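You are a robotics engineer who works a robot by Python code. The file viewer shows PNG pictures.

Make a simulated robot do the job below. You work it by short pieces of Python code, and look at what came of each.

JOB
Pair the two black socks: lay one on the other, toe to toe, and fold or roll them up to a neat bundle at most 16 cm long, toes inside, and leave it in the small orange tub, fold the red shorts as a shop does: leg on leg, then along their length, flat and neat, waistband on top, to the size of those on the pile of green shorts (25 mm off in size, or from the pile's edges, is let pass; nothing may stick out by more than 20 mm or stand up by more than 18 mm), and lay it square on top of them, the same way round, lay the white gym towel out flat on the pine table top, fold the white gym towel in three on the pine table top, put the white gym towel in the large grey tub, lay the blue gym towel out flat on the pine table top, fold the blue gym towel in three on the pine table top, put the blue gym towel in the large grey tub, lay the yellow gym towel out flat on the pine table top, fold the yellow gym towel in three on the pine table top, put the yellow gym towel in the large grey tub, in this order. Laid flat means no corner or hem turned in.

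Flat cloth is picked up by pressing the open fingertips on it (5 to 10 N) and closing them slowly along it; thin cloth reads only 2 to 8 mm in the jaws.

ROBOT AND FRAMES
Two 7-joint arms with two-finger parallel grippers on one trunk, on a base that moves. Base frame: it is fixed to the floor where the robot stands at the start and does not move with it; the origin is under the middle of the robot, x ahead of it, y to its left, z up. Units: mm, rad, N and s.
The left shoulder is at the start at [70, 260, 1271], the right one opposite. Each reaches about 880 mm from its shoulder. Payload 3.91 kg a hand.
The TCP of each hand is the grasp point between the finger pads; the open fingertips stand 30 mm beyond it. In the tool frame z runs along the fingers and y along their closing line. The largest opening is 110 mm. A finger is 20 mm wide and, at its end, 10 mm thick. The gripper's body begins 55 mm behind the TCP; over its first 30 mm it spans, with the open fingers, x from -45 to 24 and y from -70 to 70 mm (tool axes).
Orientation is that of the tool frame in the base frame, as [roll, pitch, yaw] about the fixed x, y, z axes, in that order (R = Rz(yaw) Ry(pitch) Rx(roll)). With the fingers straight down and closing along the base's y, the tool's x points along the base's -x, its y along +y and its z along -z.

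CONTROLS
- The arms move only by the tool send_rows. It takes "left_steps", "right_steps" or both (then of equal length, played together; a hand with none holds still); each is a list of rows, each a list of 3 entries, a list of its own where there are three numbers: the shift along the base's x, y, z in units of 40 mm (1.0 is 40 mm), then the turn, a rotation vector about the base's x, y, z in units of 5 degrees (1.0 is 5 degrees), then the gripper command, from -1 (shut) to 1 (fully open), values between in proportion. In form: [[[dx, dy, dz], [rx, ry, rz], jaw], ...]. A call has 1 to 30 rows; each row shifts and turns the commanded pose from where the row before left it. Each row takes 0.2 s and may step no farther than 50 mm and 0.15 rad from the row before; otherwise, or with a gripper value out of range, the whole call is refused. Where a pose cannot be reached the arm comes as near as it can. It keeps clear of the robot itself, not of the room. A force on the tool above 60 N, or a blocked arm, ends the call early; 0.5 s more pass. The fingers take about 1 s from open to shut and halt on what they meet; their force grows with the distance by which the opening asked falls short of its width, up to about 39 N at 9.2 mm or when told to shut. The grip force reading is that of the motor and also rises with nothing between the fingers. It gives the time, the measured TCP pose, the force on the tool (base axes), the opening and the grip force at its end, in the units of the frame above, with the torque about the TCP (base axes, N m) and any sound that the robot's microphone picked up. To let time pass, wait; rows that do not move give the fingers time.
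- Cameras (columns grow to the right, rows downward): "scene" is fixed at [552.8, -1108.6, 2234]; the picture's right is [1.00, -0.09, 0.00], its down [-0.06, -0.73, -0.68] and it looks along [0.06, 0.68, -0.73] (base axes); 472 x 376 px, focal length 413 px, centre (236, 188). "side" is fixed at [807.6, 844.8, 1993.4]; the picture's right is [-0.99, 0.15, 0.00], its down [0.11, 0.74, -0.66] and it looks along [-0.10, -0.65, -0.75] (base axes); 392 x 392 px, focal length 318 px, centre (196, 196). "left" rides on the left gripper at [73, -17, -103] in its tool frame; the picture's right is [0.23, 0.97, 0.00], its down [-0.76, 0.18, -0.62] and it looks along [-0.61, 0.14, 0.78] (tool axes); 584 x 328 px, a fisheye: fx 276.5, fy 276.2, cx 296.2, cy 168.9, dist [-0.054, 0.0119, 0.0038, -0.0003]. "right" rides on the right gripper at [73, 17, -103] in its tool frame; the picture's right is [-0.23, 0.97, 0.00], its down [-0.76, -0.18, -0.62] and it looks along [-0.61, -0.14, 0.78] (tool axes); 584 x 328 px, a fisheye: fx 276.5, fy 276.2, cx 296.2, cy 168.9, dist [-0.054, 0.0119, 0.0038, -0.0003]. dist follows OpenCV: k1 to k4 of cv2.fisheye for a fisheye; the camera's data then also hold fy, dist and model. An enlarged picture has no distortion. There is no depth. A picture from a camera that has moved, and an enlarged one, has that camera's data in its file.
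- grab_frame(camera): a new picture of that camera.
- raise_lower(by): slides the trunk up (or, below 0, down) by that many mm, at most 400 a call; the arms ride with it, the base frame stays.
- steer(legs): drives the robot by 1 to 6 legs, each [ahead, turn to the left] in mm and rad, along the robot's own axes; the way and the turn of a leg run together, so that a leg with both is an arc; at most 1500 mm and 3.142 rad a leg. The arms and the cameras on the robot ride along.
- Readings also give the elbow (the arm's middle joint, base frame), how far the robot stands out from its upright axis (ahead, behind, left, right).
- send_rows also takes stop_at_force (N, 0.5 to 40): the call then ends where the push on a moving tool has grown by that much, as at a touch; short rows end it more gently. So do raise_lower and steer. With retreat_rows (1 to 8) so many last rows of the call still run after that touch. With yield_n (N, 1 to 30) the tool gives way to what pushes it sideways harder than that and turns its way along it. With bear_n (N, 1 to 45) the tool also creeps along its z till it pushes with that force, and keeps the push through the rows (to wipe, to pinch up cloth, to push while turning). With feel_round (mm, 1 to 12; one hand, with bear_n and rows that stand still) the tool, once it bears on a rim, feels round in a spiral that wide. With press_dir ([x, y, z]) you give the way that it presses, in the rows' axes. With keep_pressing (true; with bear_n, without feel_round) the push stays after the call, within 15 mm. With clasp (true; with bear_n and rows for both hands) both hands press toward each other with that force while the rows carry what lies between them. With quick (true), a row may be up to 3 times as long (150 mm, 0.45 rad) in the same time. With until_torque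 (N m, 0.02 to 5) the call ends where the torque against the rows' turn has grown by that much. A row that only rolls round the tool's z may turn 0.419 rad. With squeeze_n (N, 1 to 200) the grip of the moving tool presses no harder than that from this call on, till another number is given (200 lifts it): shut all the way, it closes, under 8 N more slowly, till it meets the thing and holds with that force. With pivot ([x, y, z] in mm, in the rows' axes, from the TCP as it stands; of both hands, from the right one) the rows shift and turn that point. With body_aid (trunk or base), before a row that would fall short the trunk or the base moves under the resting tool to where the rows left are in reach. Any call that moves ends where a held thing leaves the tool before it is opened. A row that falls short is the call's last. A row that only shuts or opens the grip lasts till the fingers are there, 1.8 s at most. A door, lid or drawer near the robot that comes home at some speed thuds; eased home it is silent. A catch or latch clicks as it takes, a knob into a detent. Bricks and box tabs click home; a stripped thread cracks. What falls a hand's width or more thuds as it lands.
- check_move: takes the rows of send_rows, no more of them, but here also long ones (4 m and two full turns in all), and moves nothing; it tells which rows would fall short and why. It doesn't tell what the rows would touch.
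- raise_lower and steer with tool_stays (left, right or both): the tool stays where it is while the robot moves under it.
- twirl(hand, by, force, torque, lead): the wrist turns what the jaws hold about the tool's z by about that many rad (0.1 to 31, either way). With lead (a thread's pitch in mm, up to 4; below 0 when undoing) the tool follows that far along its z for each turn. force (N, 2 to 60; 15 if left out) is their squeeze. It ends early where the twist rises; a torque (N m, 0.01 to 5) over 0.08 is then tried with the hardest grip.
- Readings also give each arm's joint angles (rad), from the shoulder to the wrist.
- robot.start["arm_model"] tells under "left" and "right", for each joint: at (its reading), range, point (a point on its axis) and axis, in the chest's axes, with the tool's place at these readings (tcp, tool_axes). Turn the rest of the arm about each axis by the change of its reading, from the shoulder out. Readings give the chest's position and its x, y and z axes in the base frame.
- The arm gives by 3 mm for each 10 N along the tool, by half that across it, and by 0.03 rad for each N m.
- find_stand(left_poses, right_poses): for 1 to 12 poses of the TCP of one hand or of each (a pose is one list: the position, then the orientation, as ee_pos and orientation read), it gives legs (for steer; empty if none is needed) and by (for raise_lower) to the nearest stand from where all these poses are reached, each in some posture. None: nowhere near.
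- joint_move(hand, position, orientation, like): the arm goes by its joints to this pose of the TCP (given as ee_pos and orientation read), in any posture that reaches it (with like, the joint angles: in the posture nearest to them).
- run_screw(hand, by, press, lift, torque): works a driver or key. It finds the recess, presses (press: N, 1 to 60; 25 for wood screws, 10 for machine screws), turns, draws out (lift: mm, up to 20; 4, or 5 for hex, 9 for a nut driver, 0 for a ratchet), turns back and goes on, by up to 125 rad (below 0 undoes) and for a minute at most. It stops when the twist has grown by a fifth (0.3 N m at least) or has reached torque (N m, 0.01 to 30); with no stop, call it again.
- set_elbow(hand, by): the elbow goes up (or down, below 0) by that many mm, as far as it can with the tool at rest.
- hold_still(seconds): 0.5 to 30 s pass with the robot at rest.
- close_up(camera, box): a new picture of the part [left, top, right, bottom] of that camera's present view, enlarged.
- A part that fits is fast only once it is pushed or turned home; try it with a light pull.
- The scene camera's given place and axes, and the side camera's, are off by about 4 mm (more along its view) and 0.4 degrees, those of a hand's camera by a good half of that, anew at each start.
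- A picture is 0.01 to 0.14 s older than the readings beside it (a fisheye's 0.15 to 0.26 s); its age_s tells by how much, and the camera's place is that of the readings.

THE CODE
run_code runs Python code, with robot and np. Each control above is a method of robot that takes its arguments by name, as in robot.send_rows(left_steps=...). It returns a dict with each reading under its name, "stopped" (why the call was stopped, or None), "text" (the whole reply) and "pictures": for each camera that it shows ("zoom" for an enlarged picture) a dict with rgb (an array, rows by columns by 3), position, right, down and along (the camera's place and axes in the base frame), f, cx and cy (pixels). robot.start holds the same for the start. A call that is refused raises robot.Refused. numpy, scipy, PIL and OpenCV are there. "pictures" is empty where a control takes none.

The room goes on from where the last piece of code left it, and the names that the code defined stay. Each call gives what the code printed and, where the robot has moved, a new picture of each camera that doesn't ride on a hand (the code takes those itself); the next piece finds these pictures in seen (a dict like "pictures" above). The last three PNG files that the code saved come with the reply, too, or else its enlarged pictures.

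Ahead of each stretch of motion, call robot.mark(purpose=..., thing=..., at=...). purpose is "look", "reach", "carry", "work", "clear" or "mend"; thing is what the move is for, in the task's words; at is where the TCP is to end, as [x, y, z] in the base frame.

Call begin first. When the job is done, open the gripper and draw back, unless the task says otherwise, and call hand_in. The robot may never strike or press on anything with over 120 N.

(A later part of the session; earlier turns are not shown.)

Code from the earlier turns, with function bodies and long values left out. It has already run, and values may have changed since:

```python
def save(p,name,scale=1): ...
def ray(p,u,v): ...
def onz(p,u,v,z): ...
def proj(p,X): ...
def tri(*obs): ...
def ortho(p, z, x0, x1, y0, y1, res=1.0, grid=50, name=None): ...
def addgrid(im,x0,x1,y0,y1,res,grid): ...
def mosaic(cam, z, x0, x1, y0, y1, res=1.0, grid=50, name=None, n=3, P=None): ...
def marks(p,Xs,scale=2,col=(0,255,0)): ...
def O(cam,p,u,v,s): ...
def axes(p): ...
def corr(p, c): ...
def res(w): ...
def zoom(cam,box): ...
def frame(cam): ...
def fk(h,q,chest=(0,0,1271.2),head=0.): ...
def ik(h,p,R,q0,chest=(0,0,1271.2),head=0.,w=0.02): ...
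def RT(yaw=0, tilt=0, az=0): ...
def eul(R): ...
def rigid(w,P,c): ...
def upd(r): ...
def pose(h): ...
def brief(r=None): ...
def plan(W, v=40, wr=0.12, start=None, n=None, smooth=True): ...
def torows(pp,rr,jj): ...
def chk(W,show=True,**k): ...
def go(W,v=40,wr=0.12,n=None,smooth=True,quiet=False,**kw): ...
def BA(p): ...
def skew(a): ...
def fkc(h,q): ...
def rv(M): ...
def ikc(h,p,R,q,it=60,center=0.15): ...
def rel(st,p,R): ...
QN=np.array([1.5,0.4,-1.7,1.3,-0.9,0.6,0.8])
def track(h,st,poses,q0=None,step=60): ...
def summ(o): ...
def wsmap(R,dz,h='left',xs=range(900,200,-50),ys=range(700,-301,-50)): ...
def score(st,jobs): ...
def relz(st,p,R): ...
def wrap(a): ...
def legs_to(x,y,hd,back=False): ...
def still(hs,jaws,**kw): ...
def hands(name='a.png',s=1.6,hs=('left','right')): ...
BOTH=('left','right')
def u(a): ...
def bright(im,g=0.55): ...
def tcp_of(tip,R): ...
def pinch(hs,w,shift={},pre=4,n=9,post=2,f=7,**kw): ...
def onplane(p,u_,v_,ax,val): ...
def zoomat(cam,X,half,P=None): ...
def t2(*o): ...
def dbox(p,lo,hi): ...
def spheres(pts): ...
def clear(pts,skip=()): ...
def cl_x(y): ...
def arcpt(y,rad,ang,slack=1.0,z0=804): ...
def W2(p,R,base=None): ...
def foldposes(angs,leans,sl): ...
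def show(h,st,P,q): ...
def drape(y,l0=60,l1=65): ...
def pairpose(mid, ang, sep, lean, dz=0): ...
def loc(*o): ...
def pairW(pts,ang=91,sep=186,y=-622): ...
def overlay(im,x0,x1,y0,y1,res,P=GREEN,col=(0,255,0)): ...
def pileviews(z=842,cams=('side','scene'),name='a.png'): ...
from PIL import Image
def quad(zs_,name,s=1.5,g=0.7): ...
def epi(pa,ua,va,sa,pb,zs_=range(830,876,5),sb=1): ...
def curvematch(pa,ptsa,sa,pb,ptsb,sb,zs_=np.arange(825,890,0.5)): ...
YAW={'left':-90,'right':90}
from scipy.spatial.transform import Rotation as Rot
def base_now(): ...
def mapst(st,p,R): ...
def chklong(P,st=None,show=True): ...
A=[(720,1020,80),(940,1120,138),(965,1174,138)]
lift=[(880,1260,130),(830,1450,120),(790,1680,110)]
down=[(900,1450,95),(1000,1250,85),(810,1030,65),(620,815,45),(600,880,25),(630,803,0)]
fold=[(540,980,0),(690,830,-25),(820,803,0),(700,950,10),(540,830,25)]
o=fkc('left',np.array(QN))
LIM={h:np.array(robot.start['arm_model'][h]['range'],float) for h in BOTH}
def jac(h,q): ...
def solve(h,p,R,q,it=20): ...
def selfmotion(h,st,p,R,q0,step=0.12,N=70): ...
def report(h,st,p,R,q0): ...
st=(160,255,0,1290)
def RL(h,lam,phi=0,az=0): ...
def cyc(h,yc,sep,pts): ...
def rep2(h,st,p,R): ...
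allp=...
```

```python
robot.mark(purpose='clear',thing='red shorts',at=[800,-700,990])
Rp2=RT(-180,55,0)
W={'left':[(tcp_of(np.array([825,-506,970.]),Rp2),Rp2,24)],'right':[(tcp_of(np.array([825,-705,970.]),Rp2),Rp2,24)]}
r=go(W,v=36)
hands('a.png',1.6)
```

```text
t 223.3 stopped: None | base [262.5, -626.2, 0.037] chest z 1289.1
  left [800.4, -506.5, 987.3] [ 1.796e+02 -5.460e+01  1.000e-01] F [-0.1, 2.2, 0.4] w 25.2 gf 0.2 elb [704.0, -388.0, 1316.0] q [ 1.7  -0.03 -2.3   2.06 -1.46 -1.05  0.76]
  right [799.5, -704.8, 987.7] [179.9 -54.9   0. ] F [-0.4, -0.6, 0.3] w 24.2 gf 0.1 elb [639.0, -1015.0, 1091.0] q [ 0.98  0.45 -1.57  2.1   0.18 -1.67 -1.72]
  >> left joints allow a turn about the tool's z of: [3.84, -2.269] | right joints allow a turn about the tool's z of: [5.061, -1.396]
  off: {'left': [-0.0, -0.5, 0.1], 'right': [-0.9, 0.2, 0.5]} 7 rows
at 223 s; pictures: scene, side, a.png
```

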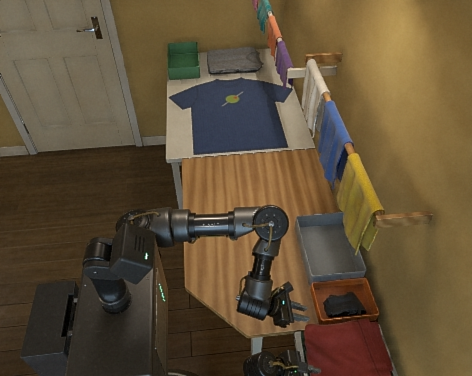

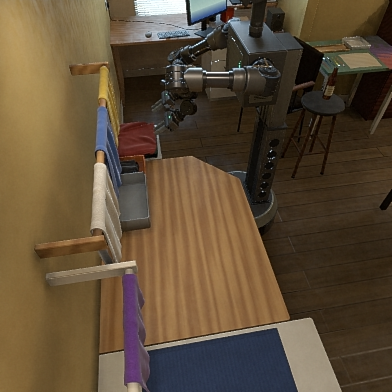

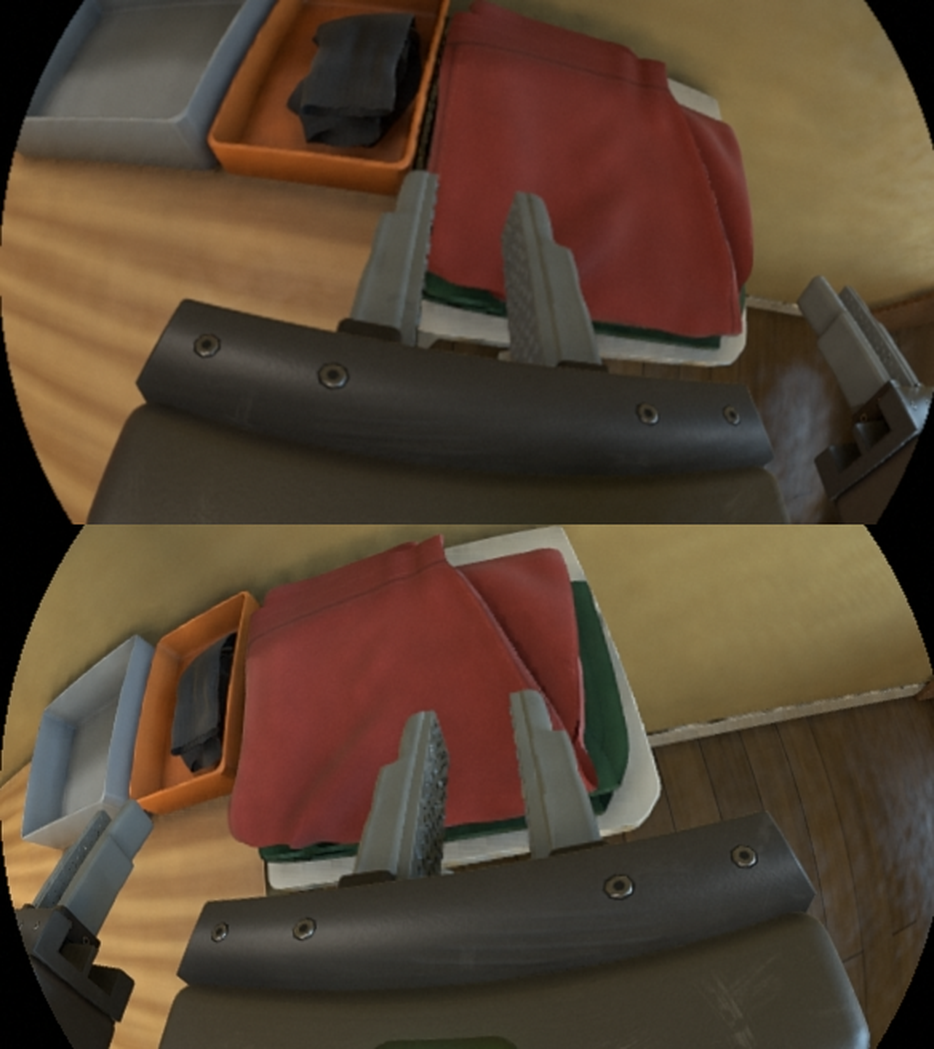

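```python
import cv2
def zooms(cam,Xs,half): return [zoomat(cam,np.array(X,float),half) for X in Xs]
G=[(x,y,848) for x in (870,960,1050) for y in (-530,-630,-730)]
ZL=zooms('left',G,48); ZR=zooms('right',G,48)
def sample(Z,X):
    # X (...,3) -> colour from the zoom whose centre is nearest
    out=np.zeros(X.shape[:-1]+(3,),np.float32); best=np.full(X.shape[:-1],1e9)
    for p in Z:
        d=X-np.array(p['position']); a=d@np.array(p['along']); uu=p['f']*(d@np.array(p['right']))/a+p['cx']; vv=p['f']*(d@np.array(p['down']))/a+p['cy']
        H,Wd=p['rgb'].shape[:2]
        rr=np.maximum(np.abs(uu-Wd/2)/Wd,np.abs(vv-H/2)/H)
        m=(rr<0.495)&(rr<best)&(a>0)
        im=cv2.remap(p['rgb'].astype(np.float32),uu.astype(np.float32),vv.astype(np.float32),cv2.INTER_LINEAR)
        out[m]=im[m]; best[m]=rr[m]
    return out
def gridXY(x0,x1,y0,y1,res):
    xs=np.arange(x1,x0,-res); ys=np.arange(y1,y0,-res)
    return np.meshgrid(xs,ys,indexing='ij')
gx,gy=gridXY(805,1115,-805,-465,0.5)
def at(Z,z): return sample(Z,np.stack([gx,gy,np.full_like(gx,z)],-1))
a=at(ZL,848); b=at(ZR,848)
def hp(im,s1=1.2,s2=8):
    g=np.log(im.sum(-1)+20); return cv2.GaussianBlur(g,(0,0),s1)-cv2.GaussianBlur(g,(0,0),s2)
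im=np.concatenate([a,b],1); Image.fromarray(bright(im.clip(0,255).astype(np.uint8),0.8)).save('a.png')
im=np.concatenate([hp(a),hp(b)],1); Image.fromarray((128+im*5000).clip(0,255).astype(np.uint8)).save('b.png')
```

```text
at 223 s; pictures: a.png, b.png
```

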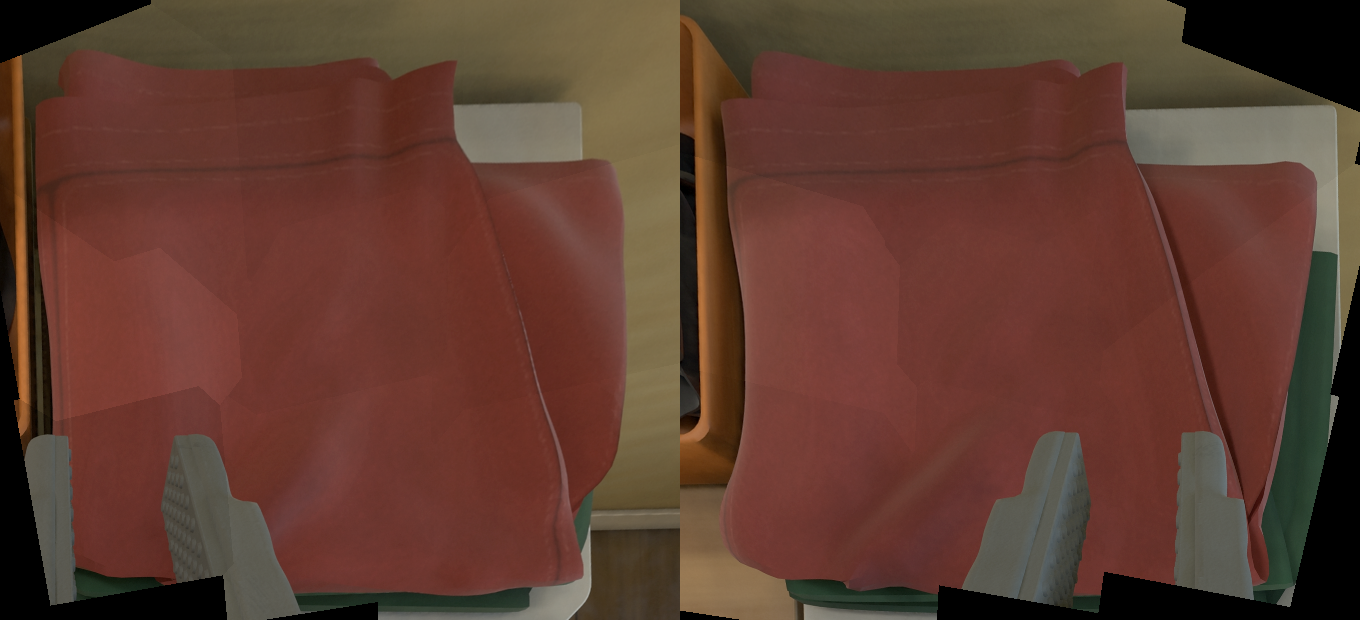

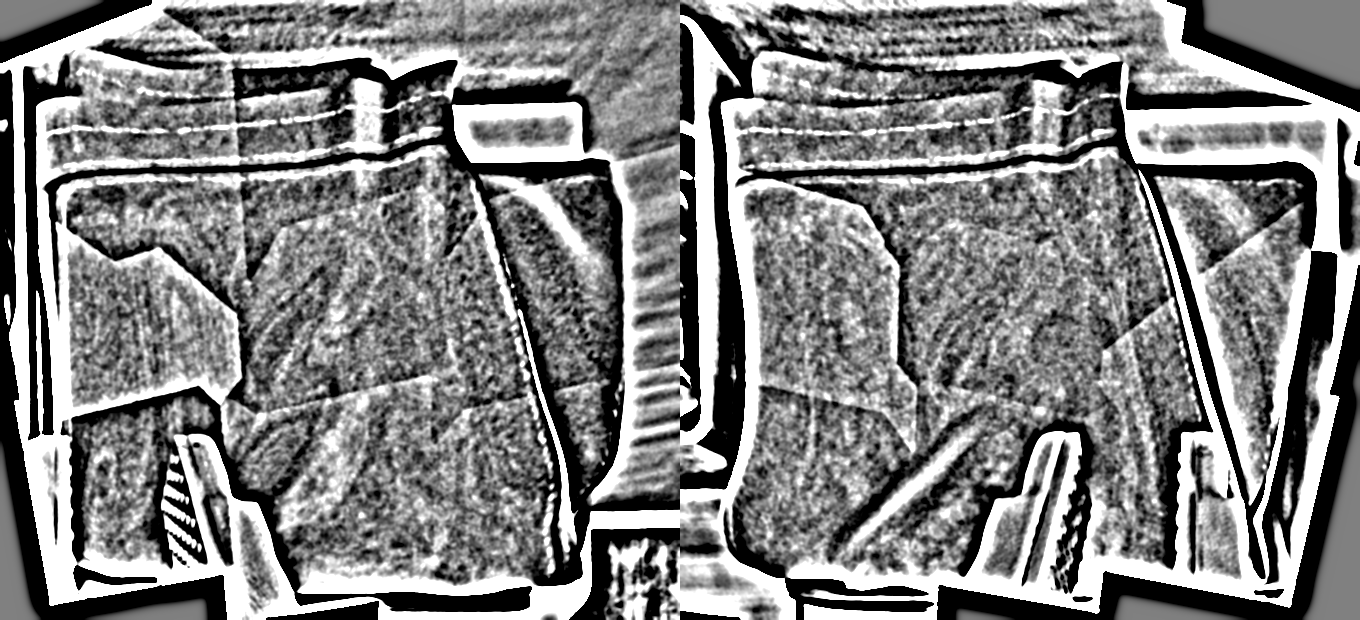

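```python
def prep(Z,s1=2.0,s2=10):
    out=[]
    for p in Z:
        q=dict(p); g=np.log(p['rgb'].astype(np.float32).sum(-1)+20)
        h=np.clip(cv2.GaussianBlur(g,(0,0),s1)-cv2.GaussianBlur(g,(0,0),s2),-0.02,0.02)
        q['rgb']=np.repeat(h[...,None],3,-1); out.append(q)
    return out
PL,PR=prep(ZL),prep(ZR)
zs_=np.arange(826,872,1.0); C=[]
for z in zs_:
    a_=at(PL,z)[...,0]; b_=at(PR,z)[...,0]
    f=lambda x: cv2.GaussianBlur(x,(0,0),14)
    C.append(f(a_*b_)/np.sqrt(f(a_*a_)*f(b_*b_)+1e-14))
C=np.array(C); from scipy.ndimage import gaussian_filter1d
C=gaussian_filter1d(C,0.8,axis=0); Hm=zs_[C.argmax(0)]; Cm=C.max(0)
for i in range(30,600,30):
    print(int(gx[i,0]),' '.join(('%3d'%(Hm[i,j]-800) if Cm[i,j]>0.2 else '  .') for j in range(50,640,30)))
print('   ',' '.join('%3d'%(-gy[0,j]) for j in range(50,640,30)))
def fromortho(Z,col,row,z=848):
    X=np.array([1115-row*0.5,-465-col*0.5,z]); c=np.array(Z[0]['position']); return c,(X-c)/np.linalg.norm(X-c)
def edgeh(ptsL,ptsR):
    cR=np.array(ZR[0]['position']); out=[]
    B=np.array(ptsR,float)
    for (cl,rw) in ptsL:
        c,d=fromortho(ZL,cl,rw); best=None
        for z in np.arange(830,880,0.5):
            X=c+d*(z-c[2])/d[2]; Y=cR+(X-cR)*(848-cR[2])/(X[2]-cR[2]); q=np.array([(-465-Y[1])*2,(1115-Y[0])*2])
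            dd=min(np.linalg.norm(a+np.clip((q-a)@(b-a)/((b-a)@(b-a)),0,1)*(b-a)-q) for a,b in zip(B[:-1],B[1:]))
            if best is None or dd<best[0]: best=(dd,X)
        out.append(np.round(best[1]).tolist())
    return out
print(edgeh([(622,220),(625,290),(626,350),(620,420),(612,465),(590,490)],[(636,180),(630,250),(619,330),(608,400),(595,460),(580,520)]))
```

```text
1100   .  44  44  45  70  52  33  30  31  33  36  45  71  67  43  40  38  34  26  26
1085  27  47  47  46  39  38  38  38  38  42  45  45  48  49  55  28  26  26  26  26
1070  44  36  55  53  45  40  41  42  45  47  48  47  49  53  42  36  34  34  26  26
1055  43  49  26  26  26  30  31  30  32  46  49  49  49  52  51  47  30  30  29  26
1040  42  40  37  37  43  41  41  36  35  45  48  49  49  53  59  42  40  41  39  35
1025  59  48  47  50  52  51  49  48  48  48  50  49  52  54  56  52  45  47  42  37
1010  40  50  53  52  52  67  56  48  48  48  48  47  51  52  69  58  49  46  45  40
995  37  50  54  54  52  49  48  47  47  47  47  47  49  50   .  40  52  49  47  30
980  37  46   .  68  53  48  47  46  46  47  47  47  47  48   .  40  39  53  51  51
965  38  63   .   .  53  49  48  46  46  47  47  46  47  48   .  41  40  53  53  54
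950  39  64   .  57  53  49  48  46  47  48  47  47  47  47   .  41  40  55  55  56
935  40   .   .  58  56  49  48  47  48  48  47  47  47  48  49  57  56   .   .  45
920  41  47   .  58   .  49  47  47  48  48  48  47   .  49  49  57  56   .  62  42
905  41   .   .  57   .   .  47  47  48   .   .   .   .   .  48  57  57   .  64   .
890   .   .   .  57   .   .   .   .   .   .   .  40   .   .  47  26  57  48   .   .
875   .   .  58  57   .   .   .   .   .  41  59   .   .  47  47   .   .   .   .   .
860   .  58   .   .   .   .   .   .   .   .   .   .   .   .   .   .   .  28  29   .
845   .  58   .  43   .   .   .   .   .   .   .   .   .  49   .  71   .  38  27  26
830   .  44  45  49   .   .   .   .   .   .   .   .  26  49   .  32   .  59  37  37
    490 505 520 535 550 565 580 595 610 625 640 655 670 685 700 715 730 745 760 775
[[1011.0, -783.0, 842.0], [970.0, -777.0, 848.0], [936.0, -772.0, 854.0], [900.0, -765.0, 857.0], [878.0, -761.0, 858.0], [869.0, -758.0, 850.0]]
at 223 s; pictures: none, as the robot has not moved
```

```python
robot.mark(purpose='work',thing='red shorts (pat the puffed edges flat)',at=[880,-750,868])
Rp=RT(-180,35,0)
def T_(x,y,z,R=None,j=20): 
    R=Rp if R is None else R
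    return (tcp_of(np.array([x,y,z],float),R),R,j)
W={'left':[T_(878,-524,885),T_(880,-524,853)],'right':[T_(898,-746,885),T_(900,-746,850)]}
chk(W)
r=go(W,v=20)
j=20/55-1
r=robot.send_rows(left_steps=[[[0,0,0],[0,0,0],j]]*4,right_steps=[[[0,0,0],[0,0,0],j]]*4,bear_n=4,press_dir=[0,0,-1]); upd(r); brief()
W={'left':[T_(884,-524,880),T_(956,-524,880),T_(960,-524,852)],'right':[T_(903,-744,880),T_(956,-728,880),T_(960,-728,849)]}
r=go(W,v=20)
r=robot.send_rows(left_steps=[[[0,0,0],[0,0,0],j]]*4,right_steps=[[[0,0,0],[0,0,0],j]]*4,bear_n=4,press_dir=[0,0,-1]); upd(r); brief()
robot.mark(purpose='clear',thing='red shorts',at=[800,-705,990])
W={'left':[T_(955,-524,885),T_(825,-506,970,Rp2,24)],'right':[T_(955,-728,885),T_(825,-705,970,Rp2,24)]}
r=go(W,v=30)
ZL=zooms('left',G,48); ZR=zooms('right',G,48)
def hmap():
    PL,PR=prep(ZL),prep(ZR); C=[]
    for z in zs_:
        a_=at(PL,z)[...,0]; b_=at(PR,z)[...,0]
        f=lambda x: cv2.GaussianBlur(x,(0,0),14)
        C.append(f(a_*b_)/np.sqrt(f(a_*a_)*f(b_*b_)+1e-14))
    C=gaussian_filter1d(np.array(C),0.8,axis=0); Hm=zs_[C.argmax(0)]; Cm=C.max(0)
    for i in range(30,600,30):
        print('%4d'%int(gx[i,0]),' '.join(('%3d'%(Hm[i,j]-800) if Cm[i,j]>0.2 else '  .') for j in range(50,640,30)))
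    print('    ',' '.join('%3d'%(-gy[0,j]) for j in range(50,640,30)))
hmap()
im=np.concatenate([at(ZL,848),at(ZR,848)],1); Image.fromarray(bright(im.clip(0,255).astype(np.uint8),0.8)).save('a.png')
```

```text
5 rows: every row is in reach
t 225.9 stopped: None | base [262.5, -626.2, 0.037] chest z 1291.3
  left [863.1, -524.0, 877.6] [-1.799e+02 -3.510e+01 -1.000e-01] F [0.0, 1.7, 0.8] w 19.0 gf 0.1 elb [701.0, -330.0, 1244.0] q [ 1.49  0.13 -2.17  1.55 -0.83 -0.67 -0.23]
  right [883.0, -746.8, 874.7] [-179.9  -35.     0.2] F [-0.5, -0.4, 0.7] w 20.3 gf 0.0 elb [520.0, -912.0, 957.0] q [ 0.42  0.13 -0.56  1.61  0.04 -1.39 -2.6 ]
  >> left joints allow a turn about the tool's z of: [2.967, -6.283] | right joints allow a turn about the tool's z of: [1.92, -2.967]
  off: {'left': [0.3, 0.0, 0.0], 'right': [0.2, -0.8, 0.1]} 9 rows
t 227.1 stopped: None | base [262.5, -626.2, 0.037] chest z 1291.3
  left [862.6, -523.9, 875.2] [-1.799e+02 -3.510e+01 -1.000e-01] F [0.3, 1.6, 1.4] w 19.0 gf 0.0 elb [701.0, -330.0, 1242.0] q [ 1.49  0.13 -2.17  1.55 -0.82 -0.67 -0.24]
  right [882.9, -746.8, 871.5] [-179.9  -35.1    0.2] F [-0.5, -0.6, 1.8] w 20.3 gf 0.0 elb [520.0, -913.0, 957.0] q [ 0.42  0.13 -0.56  1.6   0.04 -1.38 -2.59]
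  >> left joints allow a turn about the tool's z of: [2.967, -6.283] | right joints allow a turn about the tool's z of: [1.92, -2.967]
t 229.8 stopped: None | base [262.5, -626.2, 0.037] chest z 1291.0
  left [943.1, -524.6, 875.5] [-1.799e+02 -3.510e+01 -1.000e-01] F [0.3, 1.5, 2.3] w 19.0 gf 0.1 elb [701.0, -351.0, 1232.0] q [ 1.46  0.08 -2.15  1.2  -0.71 -0.46 -0.47]
  right [942.5, -727.3, 873.0] [-179.9  -34.9   -0.2] F [-0.2, -0.8, 0.7] w 20.3 gf 0.0 elb [566.0, -878.0, 984.0] q [ 0.56  0.04 -0.53  1.34  0.03 -1.28 -2.61]
  >> left joints allow a turn about the tool's z of: [2.793, -6.283] | right joints allow a turn about the tool's z of: [1.396, -2.793]
  off: {'left': [0.3, -0.6, -1.1], 'right': [-0.3, 0.7, -0.6]} 8 rows
t 230.8 stopped: None | base [262.5, -626.2, 0.037] chest z 1291.0
  left [942.9, -524.7, 874.1] [-1.80e+02 -3.52e+01 -1.00e-01] F [0.6, 1.7, 3.6] w 19.0 gf 0.1 elb [700.0, -352.0, 1230.0] q [ 1.46  0.08 -2.15  1.19 -0.71 -0.46 -0.47]
  right [942.4, -727.2, 870.4] [-179.9  -34.9   -0.3] F [-0.2, -1.1, 2.2] w 20.3 gf 0.0 elb [565.0, -878.0, 984.0] q [ 0.56  0.04 -0.53  1.33  0.03 -1.28 -2.61]
  >> left joints allow a turn about the tool's z of: [2.793, -6.283] | right joints allow a turn about the tool's z of: [1.396, -2.793]
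t 233.5 stopped: None | base [262.5, -626.2, 0.037] chest z 1290.9
  left [801.2, -506.6, 987.1] [-180.   -54.7    0.2] F [0.0, 2.2, 0.4] w 25.2 gf 0.2 elb [704.0, -390.0, 1316.0] q [ 1.69 -0.03 -2.31  2.05 -1.46 -1.04  0.76]
  right [801.1, -705.8, 985.6] [179.8 -54.8   0.2] F [-0.4, -0.6, 0.3] w 23.1 gf 0.0 elb [641.0, -1015.0, 1095.0] q [ 0.99  0.45 -1.6   2.08  0.21 -1.66 -1.74]
  >> left joints allow a turn about the tool's z of: [3.84, -2.269] | right joints allow a turn about the tool's z of: [5.061, -1.396]
  off: {'left': [0.8, -0.6, -0.1], 'right': [0.7, -0.8, -1.6]} 8 rows
1100  28   .  39  37  34  55  35  57  39  39  40  40  44  46  45  44  26  26  26  26
1085   .  48  44  43  43  46  45  46  47  47  47  43  52  55  56  31  28  28  27  26
1070  45  41  28  30  44  52  51  51  54  53  50  47  55  56  45  39  39  39  26  26
1055  44  55  41  45  45  54  52  56  59  53  50  48  53  52  52  50  50  35  34  30
1040  43  49  49  49  44  46  48  58  48  49  50  49  53  53  61  62  49  45  43  36
1025  60  52  52  51  51  57  60  59  59  55  50  50  55  54  68  71  61  57  48  37
1010  41  52  53  67  66  68  67  67  63  60  69  48  52  52  71  71  71  46  46  41
 995  38  52  53  70  71  71  71  71  71  48  48  47  48  50   .  37   .   .   .   .
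 980  37  45  53  53  50  49  48  48  47  48  48  47  47  48  53  52   .   .   .  51
 965  61   .  53  53  52  49  48  48  48  49  49  47  47  48  51  51  40  49  53   .
 950  62   .  54  55  52  49  48  48  48  49  48  47  47  47  48  50  41   .  56  57
 935  62   .   .  56  55  49  47  48  49  49  48  47  47  47  47  51  51   .  58  35
 920  63  46   .  57  57  50  48  48  48  49  49  48  47  47  47  51  51  41  58  35
 905   .   .  55  57  57   .  48  48  58  51  50  48  47  47  48   .  51  41  57  31
 890   .   .  55  57  57   .   .  49   .   .   .  37  47  47  48  48   .  41  55  32
 875   .   .  55  56   .   .   .   .  57  35  59   .   .  47  48  51   .   .   .   .
 860   .  54  55   .   .   .   .   .   .   .   .   .  38  48  48  49   .   .  27   .
 845   .  54  30  53   .   .   .   .   .   .   .   .  47  49  49  71   .  48  26  27
 830  28  55  27  46  45   .   .   .  51   .   .   .  30  49  49  71   .   .  62  37
     490 505 520 535 550 565 580 595 610 625 640 655 670 685 700 715 730 745 760 775
at 233 s; pictures: scene, side, a.png
```

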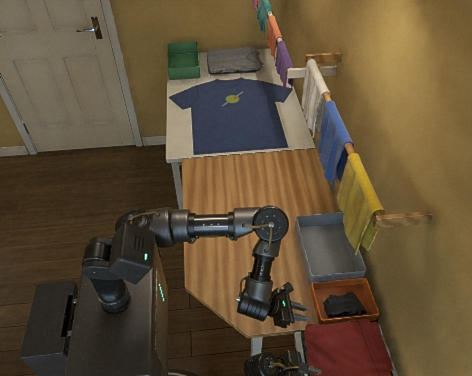

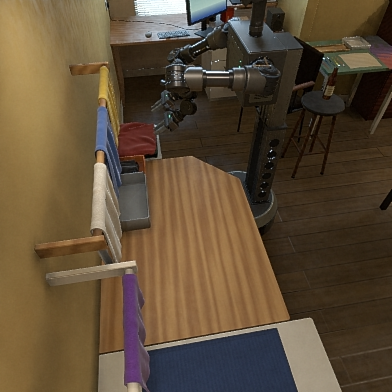

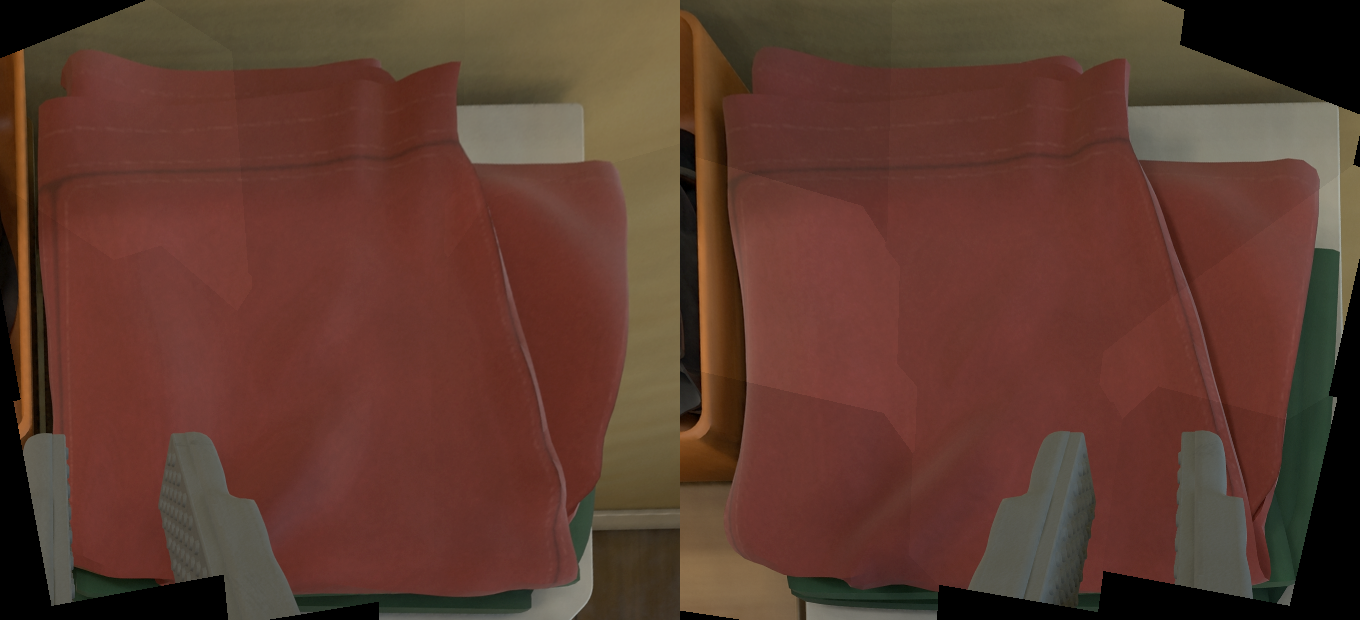

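```python
st=(160,255,0,1290)
phi=20
ready=[(800,1030,95,phi)]
A=[(930,1110,140,phi),(965,1174,140,phi)]
lift=[(885,1235,130,phi),(830,1450,120,phi),(790,1680,110,phi)]
down=[(900,1450,95,phi),(1000,1250,80,phi),(810,1030,58,phi),(610,815,40,phi),(580,860,30,phi),(625,803,0,0)]
fold=[(540,980,0),(680,830,-25),(810,803,0),(700,950,10),(530,830,25)]
chklong({h:cyc(h,260,186,ready+A+lift+down) for h in BOTH},st)
chklong({h:cyc(h,260,186,ready+A+lift+down[:2]+[(810,1030,45,phi),(610,815,35,phi),(590,860,15,10),(625,803,0,0)]+fold) for h in BOTH},st)
```

```text
every row is in reach
left hand would fall short: row 17 (row 17: the arm would meet the other arm; short by 18.0 mm and 0.017 rad; another posture of the arm reaches the last pose; with body_aid the robot looks for a place from which the rows are in reach)
at 233 s; pictures: scene, side
```

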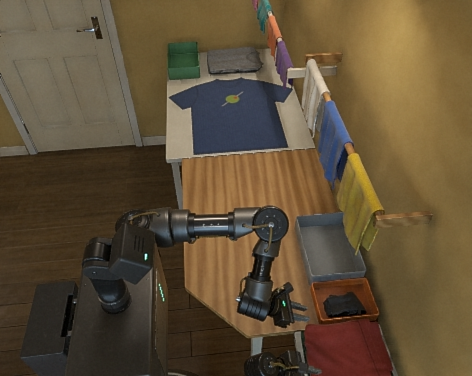

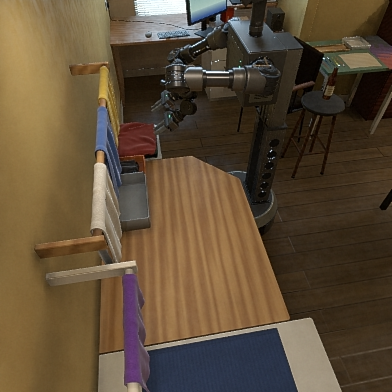

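```python
robot.mark(purpose='reach',thing='white gym towel',at=[770,355,1028])
W={}
for h in BOTH:
    p,R=cyc(h,255,190,ready)[0]; p,R=mapst((160,255,0,base_now()[3]),p,R); W[h]=[(p,R,30)]
r=go(W,v=36)
L=legs_to(158,255,0.021); print(L)
r=robot.steer(legs=L); upd(r); brief()
hands('a.png',1.6)
```

```text
t 237.3 stopped: None | base [262.5, -626.2, 0.037] chest z 1291.5
  left [870.1, -497.2, 1027.5] [85.6 -1.7 72.2] F [-0.9, 4.6, 0.7] w 31.2 gf 0.1 elb [602.0, -195.0, 1096.0] q [ 1.    0.52 -1.94  1.78  1.2  -0.59 -0.88]
  right [878.2, -708.6, 1027.6] [-85.3  -1.6 -68.3] F [-0.3, -0.8, 0.4] w 29.1 gf 0.0 elb [636.0, -1027.0, 1097.0] q [ 1.01  0.48 -1.97  1.76  1.22 -0.61 -0.87]
  >> left joints allow a turn about the tool's z of: [2.094, -4.189] | right joints allow a turn about the tool's z of: [4.189, -2.094]
  off: {'left': [-0.0, 1.2, -0.0], 'right': [0.3, 0.2, 0.1]} 14 rows
[[0.0, 1.6518333500264877], [887.3746052260004, 0.0], [0.0, -1.667833350026488]]
t 250.0 stopped: None | base [144.6, 264.7, 0.05] chest z 1291.5
  left [746.3, 400.2, 1027.2] [85.6 -1.7 73.1] F [-1.2, 4.7, 1.0] w 31.2 gf 0.1 elb [473.0, 699.0, 1095.0] q [ 0.99  0.52 -1.93  1.78  1.2  -0.59 -0.88]
  right [757.5, 189.6, 1027.7] [-85.2  -1.6 -67.1] F [0.2, -0.9, 0.5] w 29.1 gf 0.1 elb [520.0, -134.0, 1097.0] q [ 1.01  0.48 -1.96  1.76  1.22 -0.6  -0.87]
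at 250 s; pictures: scene, side, a.png
```

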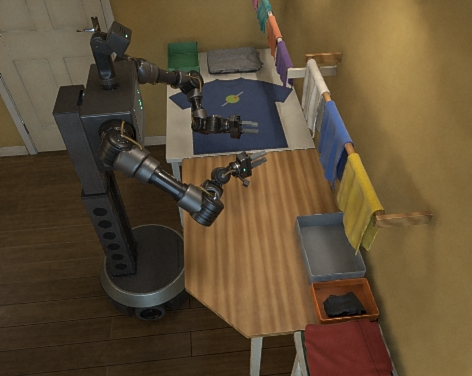

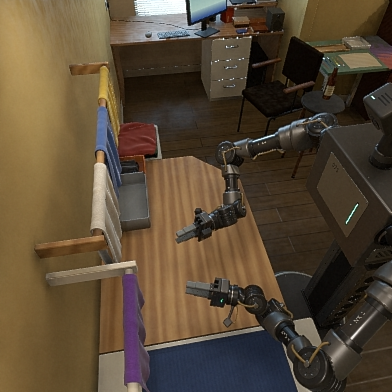

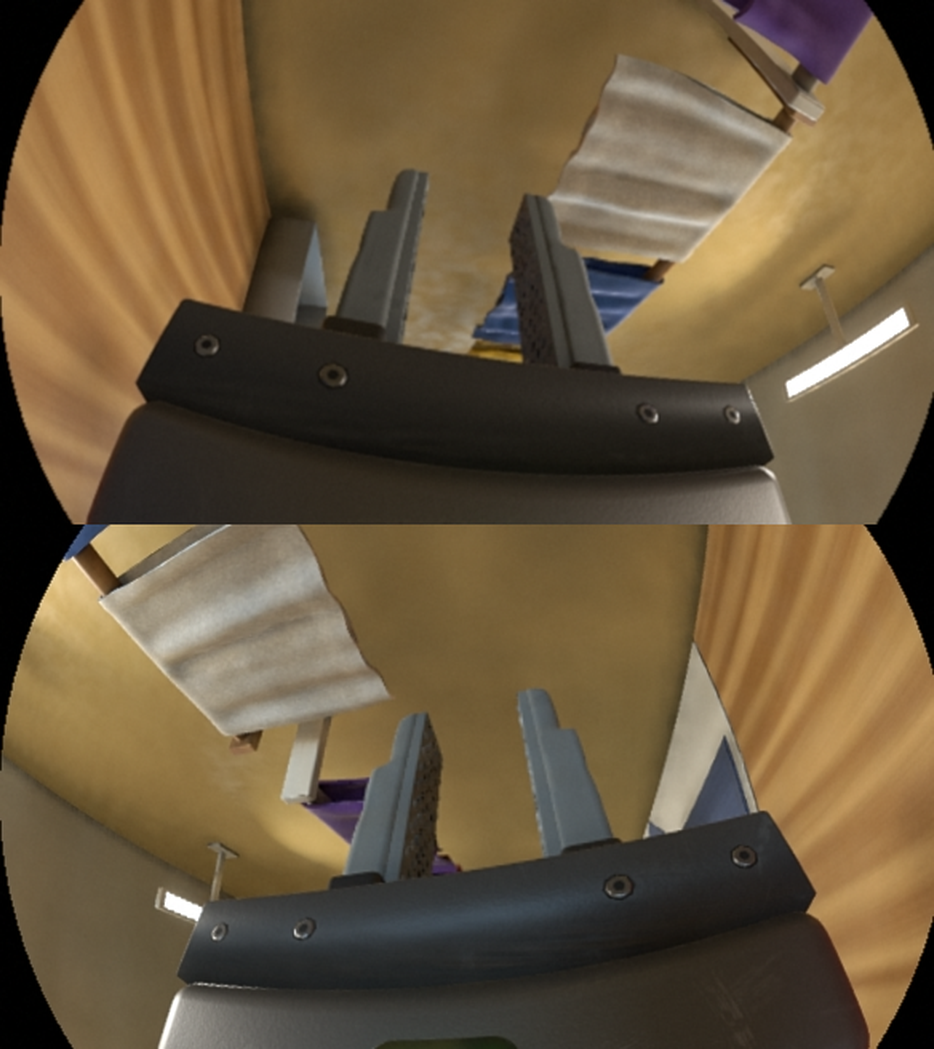

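```python
X=np.array([965,265,1165.])
zl=zoomat('left',X,85); zr=zoomat('right',X,85)
print(quad([zl,zr],'a.png',1.6,g=1.0))
zs=zoomat('side',np.array([970,300,1250.]),55); zc=zoomat('scene',np.array([970,250,1250.]),48)
print(quad([zs,zc],'b.png',2.2,g=1.0))
```

```text
[0, 934]
[0, 862]
at 250 s; pictures: a.png, b.png
```

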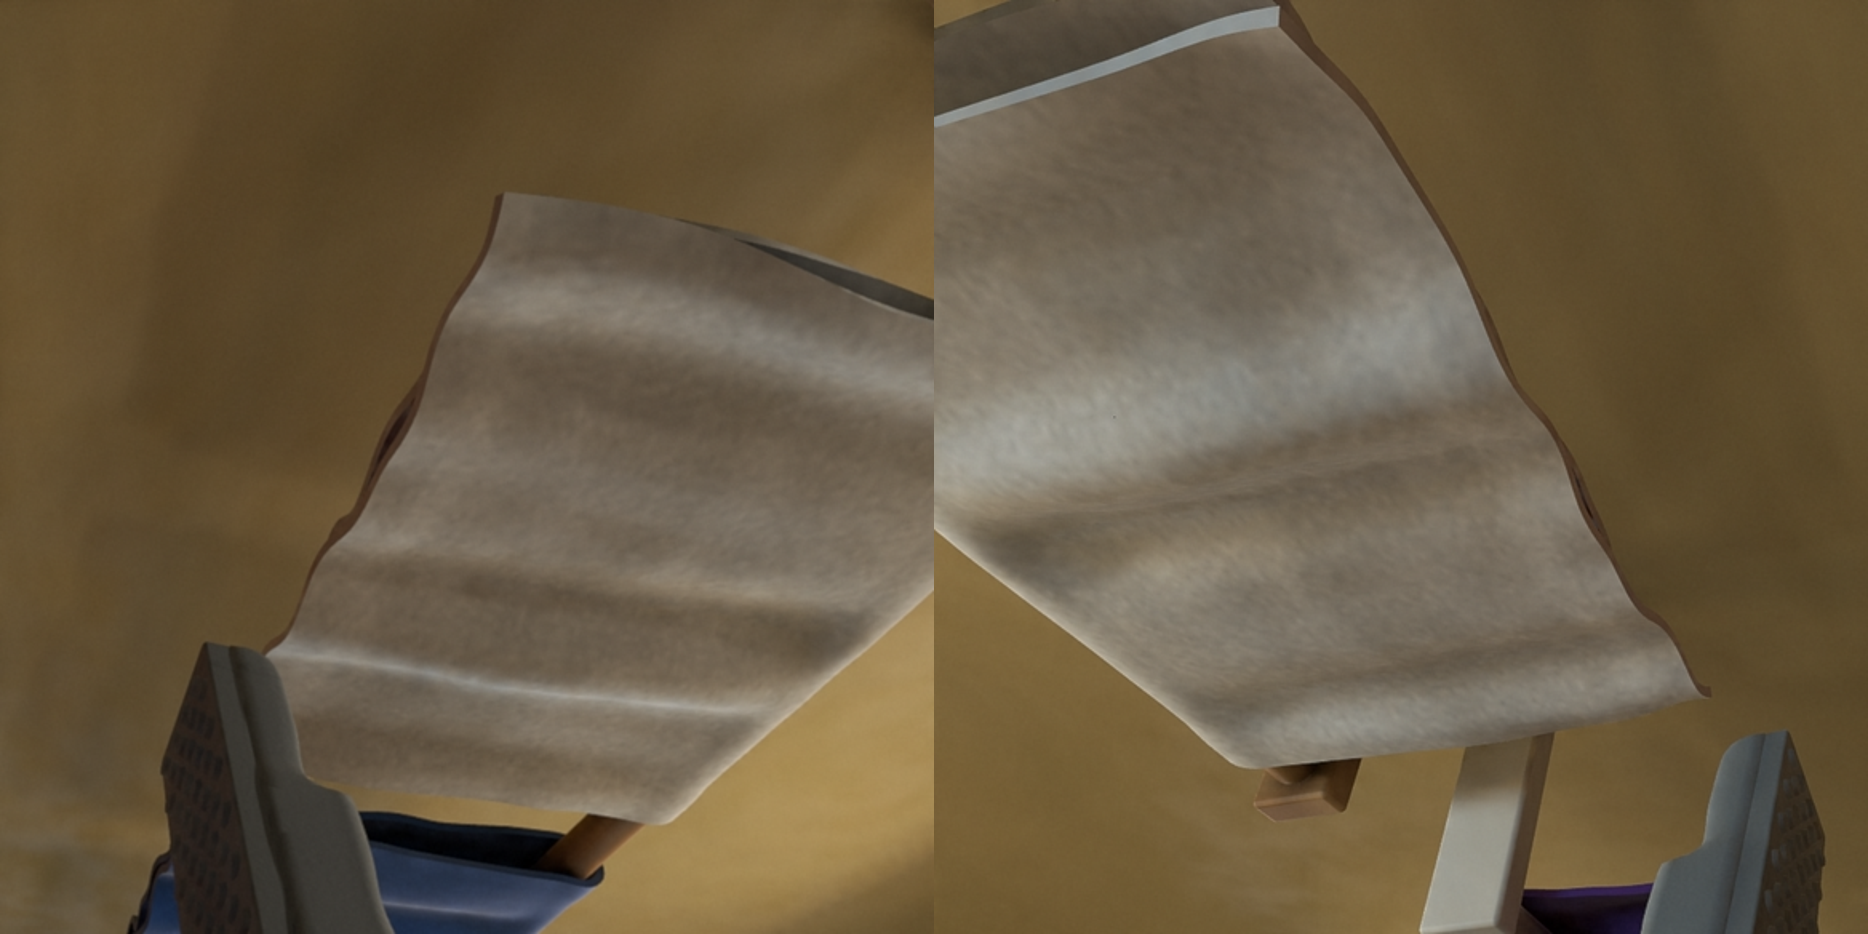

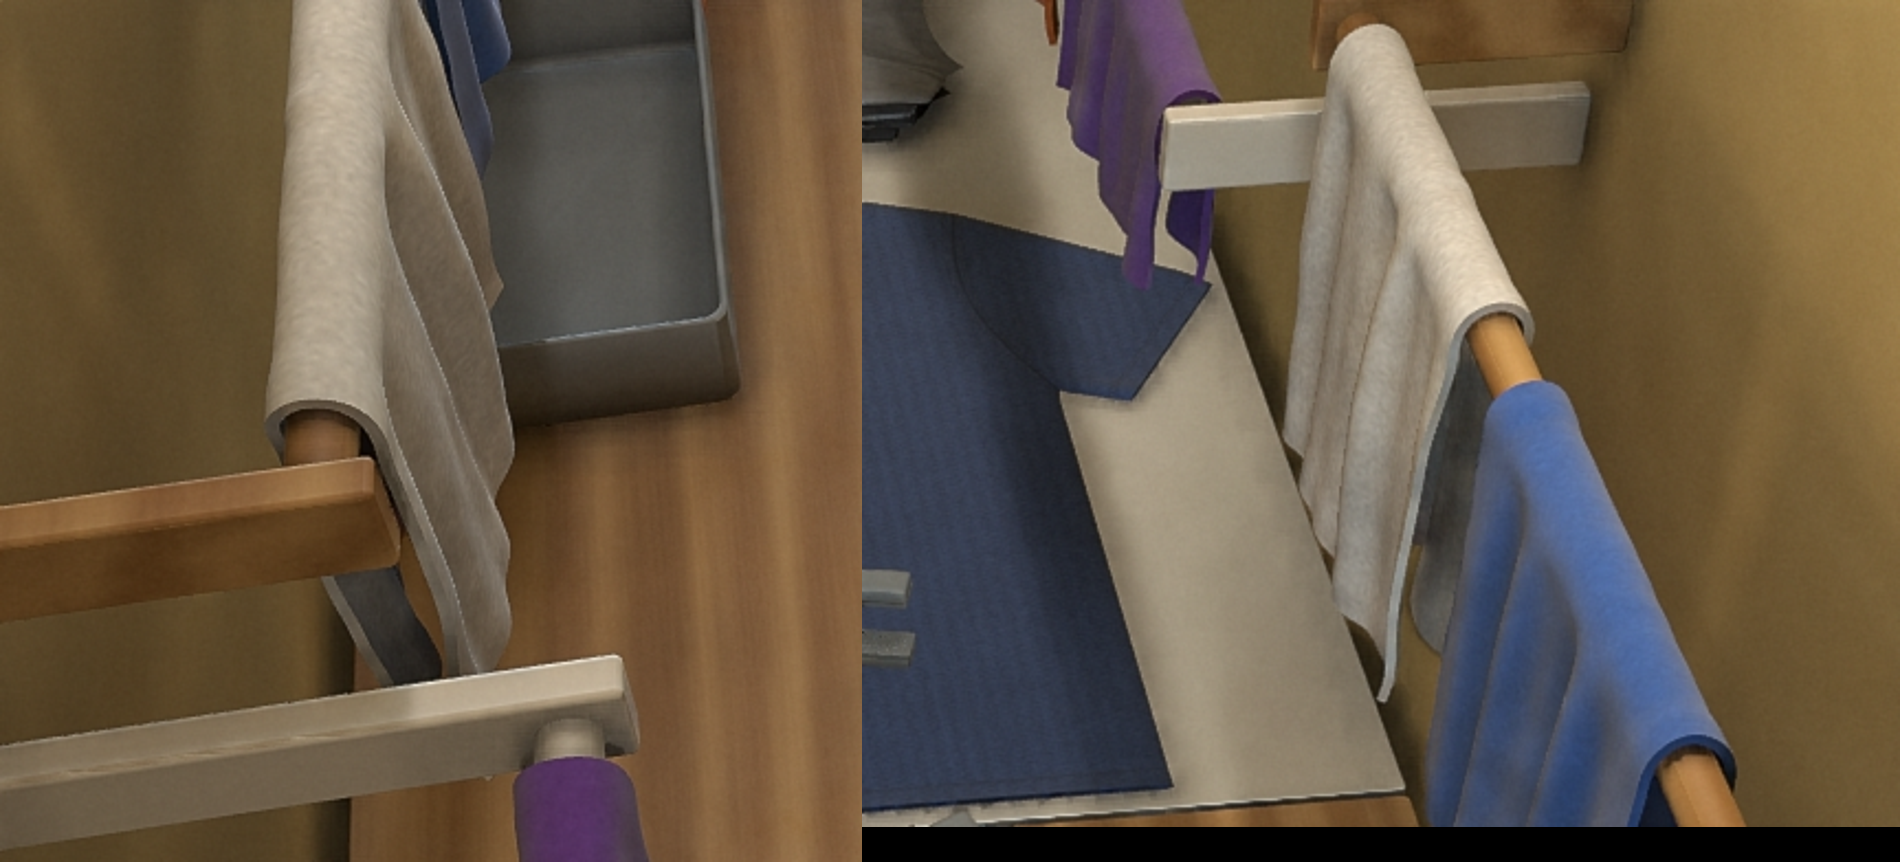

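```python
print('+y corner',t2((zl,504,193,1.6),(zr,1709-934,696,1.6)))
print('-y corner',t2((zr,1279-934,26,1.6),(zc,1380-862,697,2.2)))
for z in (1151,):
    print('L',[np.round(onz(zl,a/1.6,b/1.6,z)[:2]).tolist() for a,b in [(504,193),(497,240),(478,280),(448,320),(432,370),(410,430),(380,480),(355,525),(325,555),(300,615),(275,650)]])
    print('R',[np.round(onz(zr,(a-934)/1.6,b/1.6,z)[:2]).tolist() for a,b in [(1279,26),(1315,62),(1365,115),(1410,190),(1455,260),(1485,330),(1515,392),(1550,435),(1575,500),(1605,555),(1635,605),(1668,635),(1695,688),(1709,696)]])
```

```text
+y corner (array([ 967.,  380., 1147.]), array([0.7, 0.7]))
-y corner (array([ 963.,  155., 1155.]), array([2.4, 2.4]))
L [[977.0, 375.0], [968.0, 368.0], [967.0, 358.0], [972.0, 343.0], [966.0, 331.0], [960.0, 315.0], [961.0, 296.0], [962.0, 277.0], [971.0, 256.0], [966.0, 232.0], [970.0, 209.0]]
R [[959.0, 152.0], [964.0, 161.0], [972.0, 174.0], [972.0, 191.0], [974.0, 209.0], [969.0, 225.0], [965.0, 241.0], [970.0, 259.0], [962.0, 277.0], [960.0, 298.0], [960.0, 321.0], [970.0, 347.0], [967.0, 374.0], [974.0, 387.0]]
at 250 s; pictures: none, as the robot has not moved
```

```python
def P_(h,x,y,z,lam,phi=0,j=0,az=1.2):
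    R=RL(h,lam,phi,az); return (tcp_of(np.array([x,y,z],float),R),R,j)
robot.mark(purpose='reach',thing='white gym towel',at=[944,365,1153])
W={'left':[P_('left',945,356,1112,140,20,38)],'right':[P_('right',957,179,1118,140,20,38)]}
Wc={'left':W['left']+[P_('left',962,356,1176,140,20,38)],'right':W['right']+[P_('right',974,179,1182,140,20,38)]}
chklong(Wc)
r=go(W,v=30)
hands('a.png',1.6)
```

```text
left hand would fall short: row 1, 2 (row 1: the arm is stretched; short by 10.0 mm and 0.035 rad; another posture of the arm reaches the last pose; with body_aid the robot looks for a place from which the rows are in reach)
right hand would fall short: row 1 (row 1: the arm is stretched; short by 4.0 mm and 0.017 rad; another posture of the arm reaches the last pose; with body_aid the robot looks for a place from which the rows are in reach)
t 252.9 stopped: None | base [144.6, 264.7, 0.05] chest z 1291.8
  left [917.5, 368.2, 1087.4] [ 43.9 -14.6  77.7] F [-1.7, 5.1, 1.1] w 37.2 gf 0.0 elb [529.0, 470.0, 1109.0] q [ 0.98 -0.15 -0.35  0.16  0.02  1.23 -1.62]
  right [934.7, 169.3, 1095.7] [-42.6 -14.7 -75.4] F [-0.1, -0.8, 0.8] w 36.1 gf 0.0 elb [547.0, 67.0, 1103.0] q [ 0.97 -0.1  -0.42  0.2   0.28  1.21 -1.37]
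  >> left hand out of reach, approached as far as the arm can: row 7 (row 7: the arm is stretched; short by 10.0 mm and 0.035 rad) | right hand out of reach, approached as far as the arm can: row 7 (row 7: the arm is stretched; short by 4.0 mm and 0.017 rad) | left joints allow a turn about the tool's z of: [1.396, -4.712] | right joints allow a turn about the tool's z of: [4.887, -1.571]
  off: {'left': [-9.2, 2.3, -3.0], 'right': [-4.4, 0.9, -0.7]} 7 rows
at 253 s; pictures: scene, side, a.png
```

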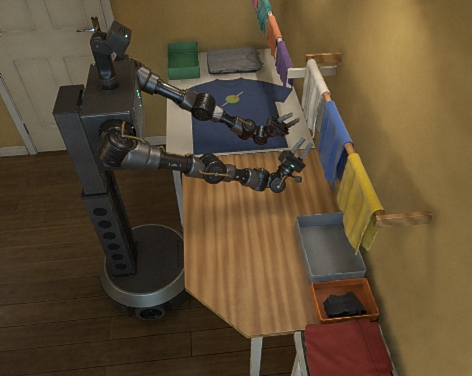

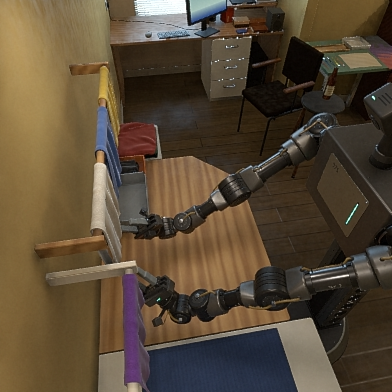

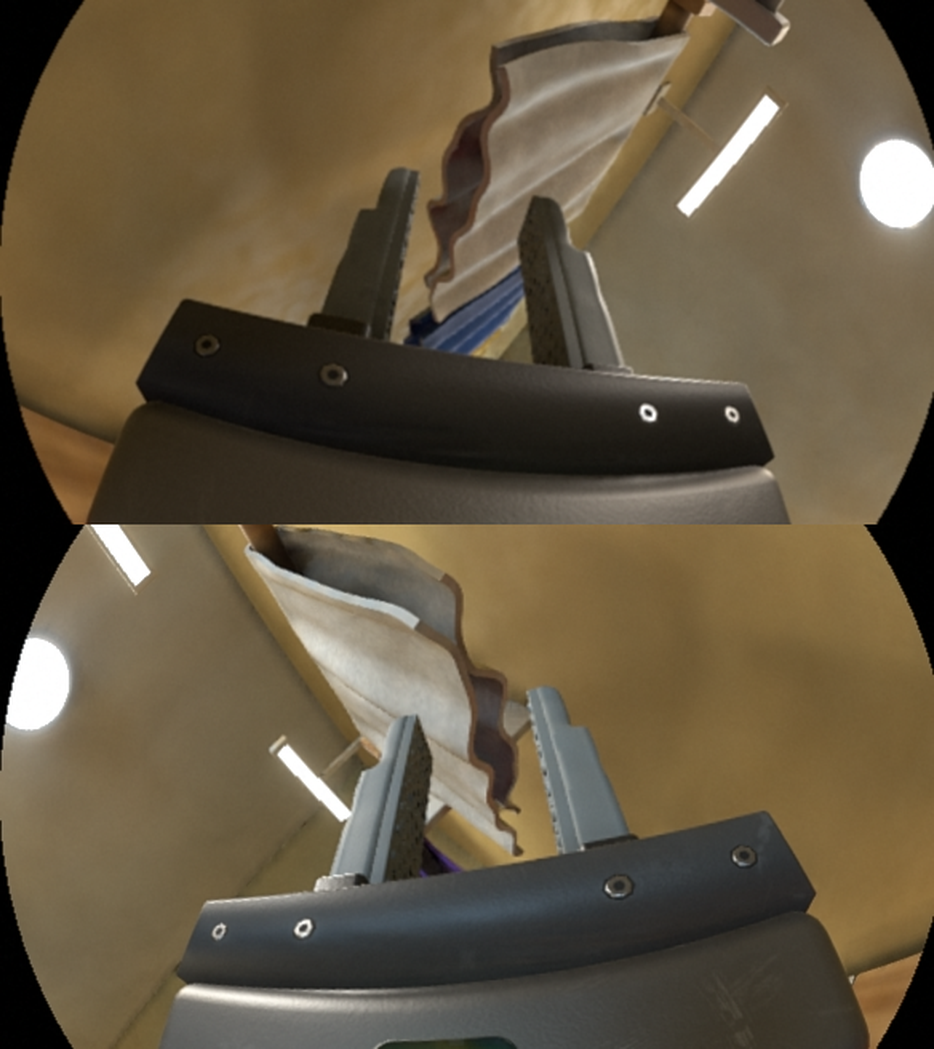

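```python
zl=zoomat('left',np.array([975,320,1155.]),105); zr=zoomat('right',np.array([975,215,1160.]),105)
print(quad([zl,zr],'a.png',1.6,g=0.8))
```

```text
[0, 934]
at 253 s; pictures: a.png
```

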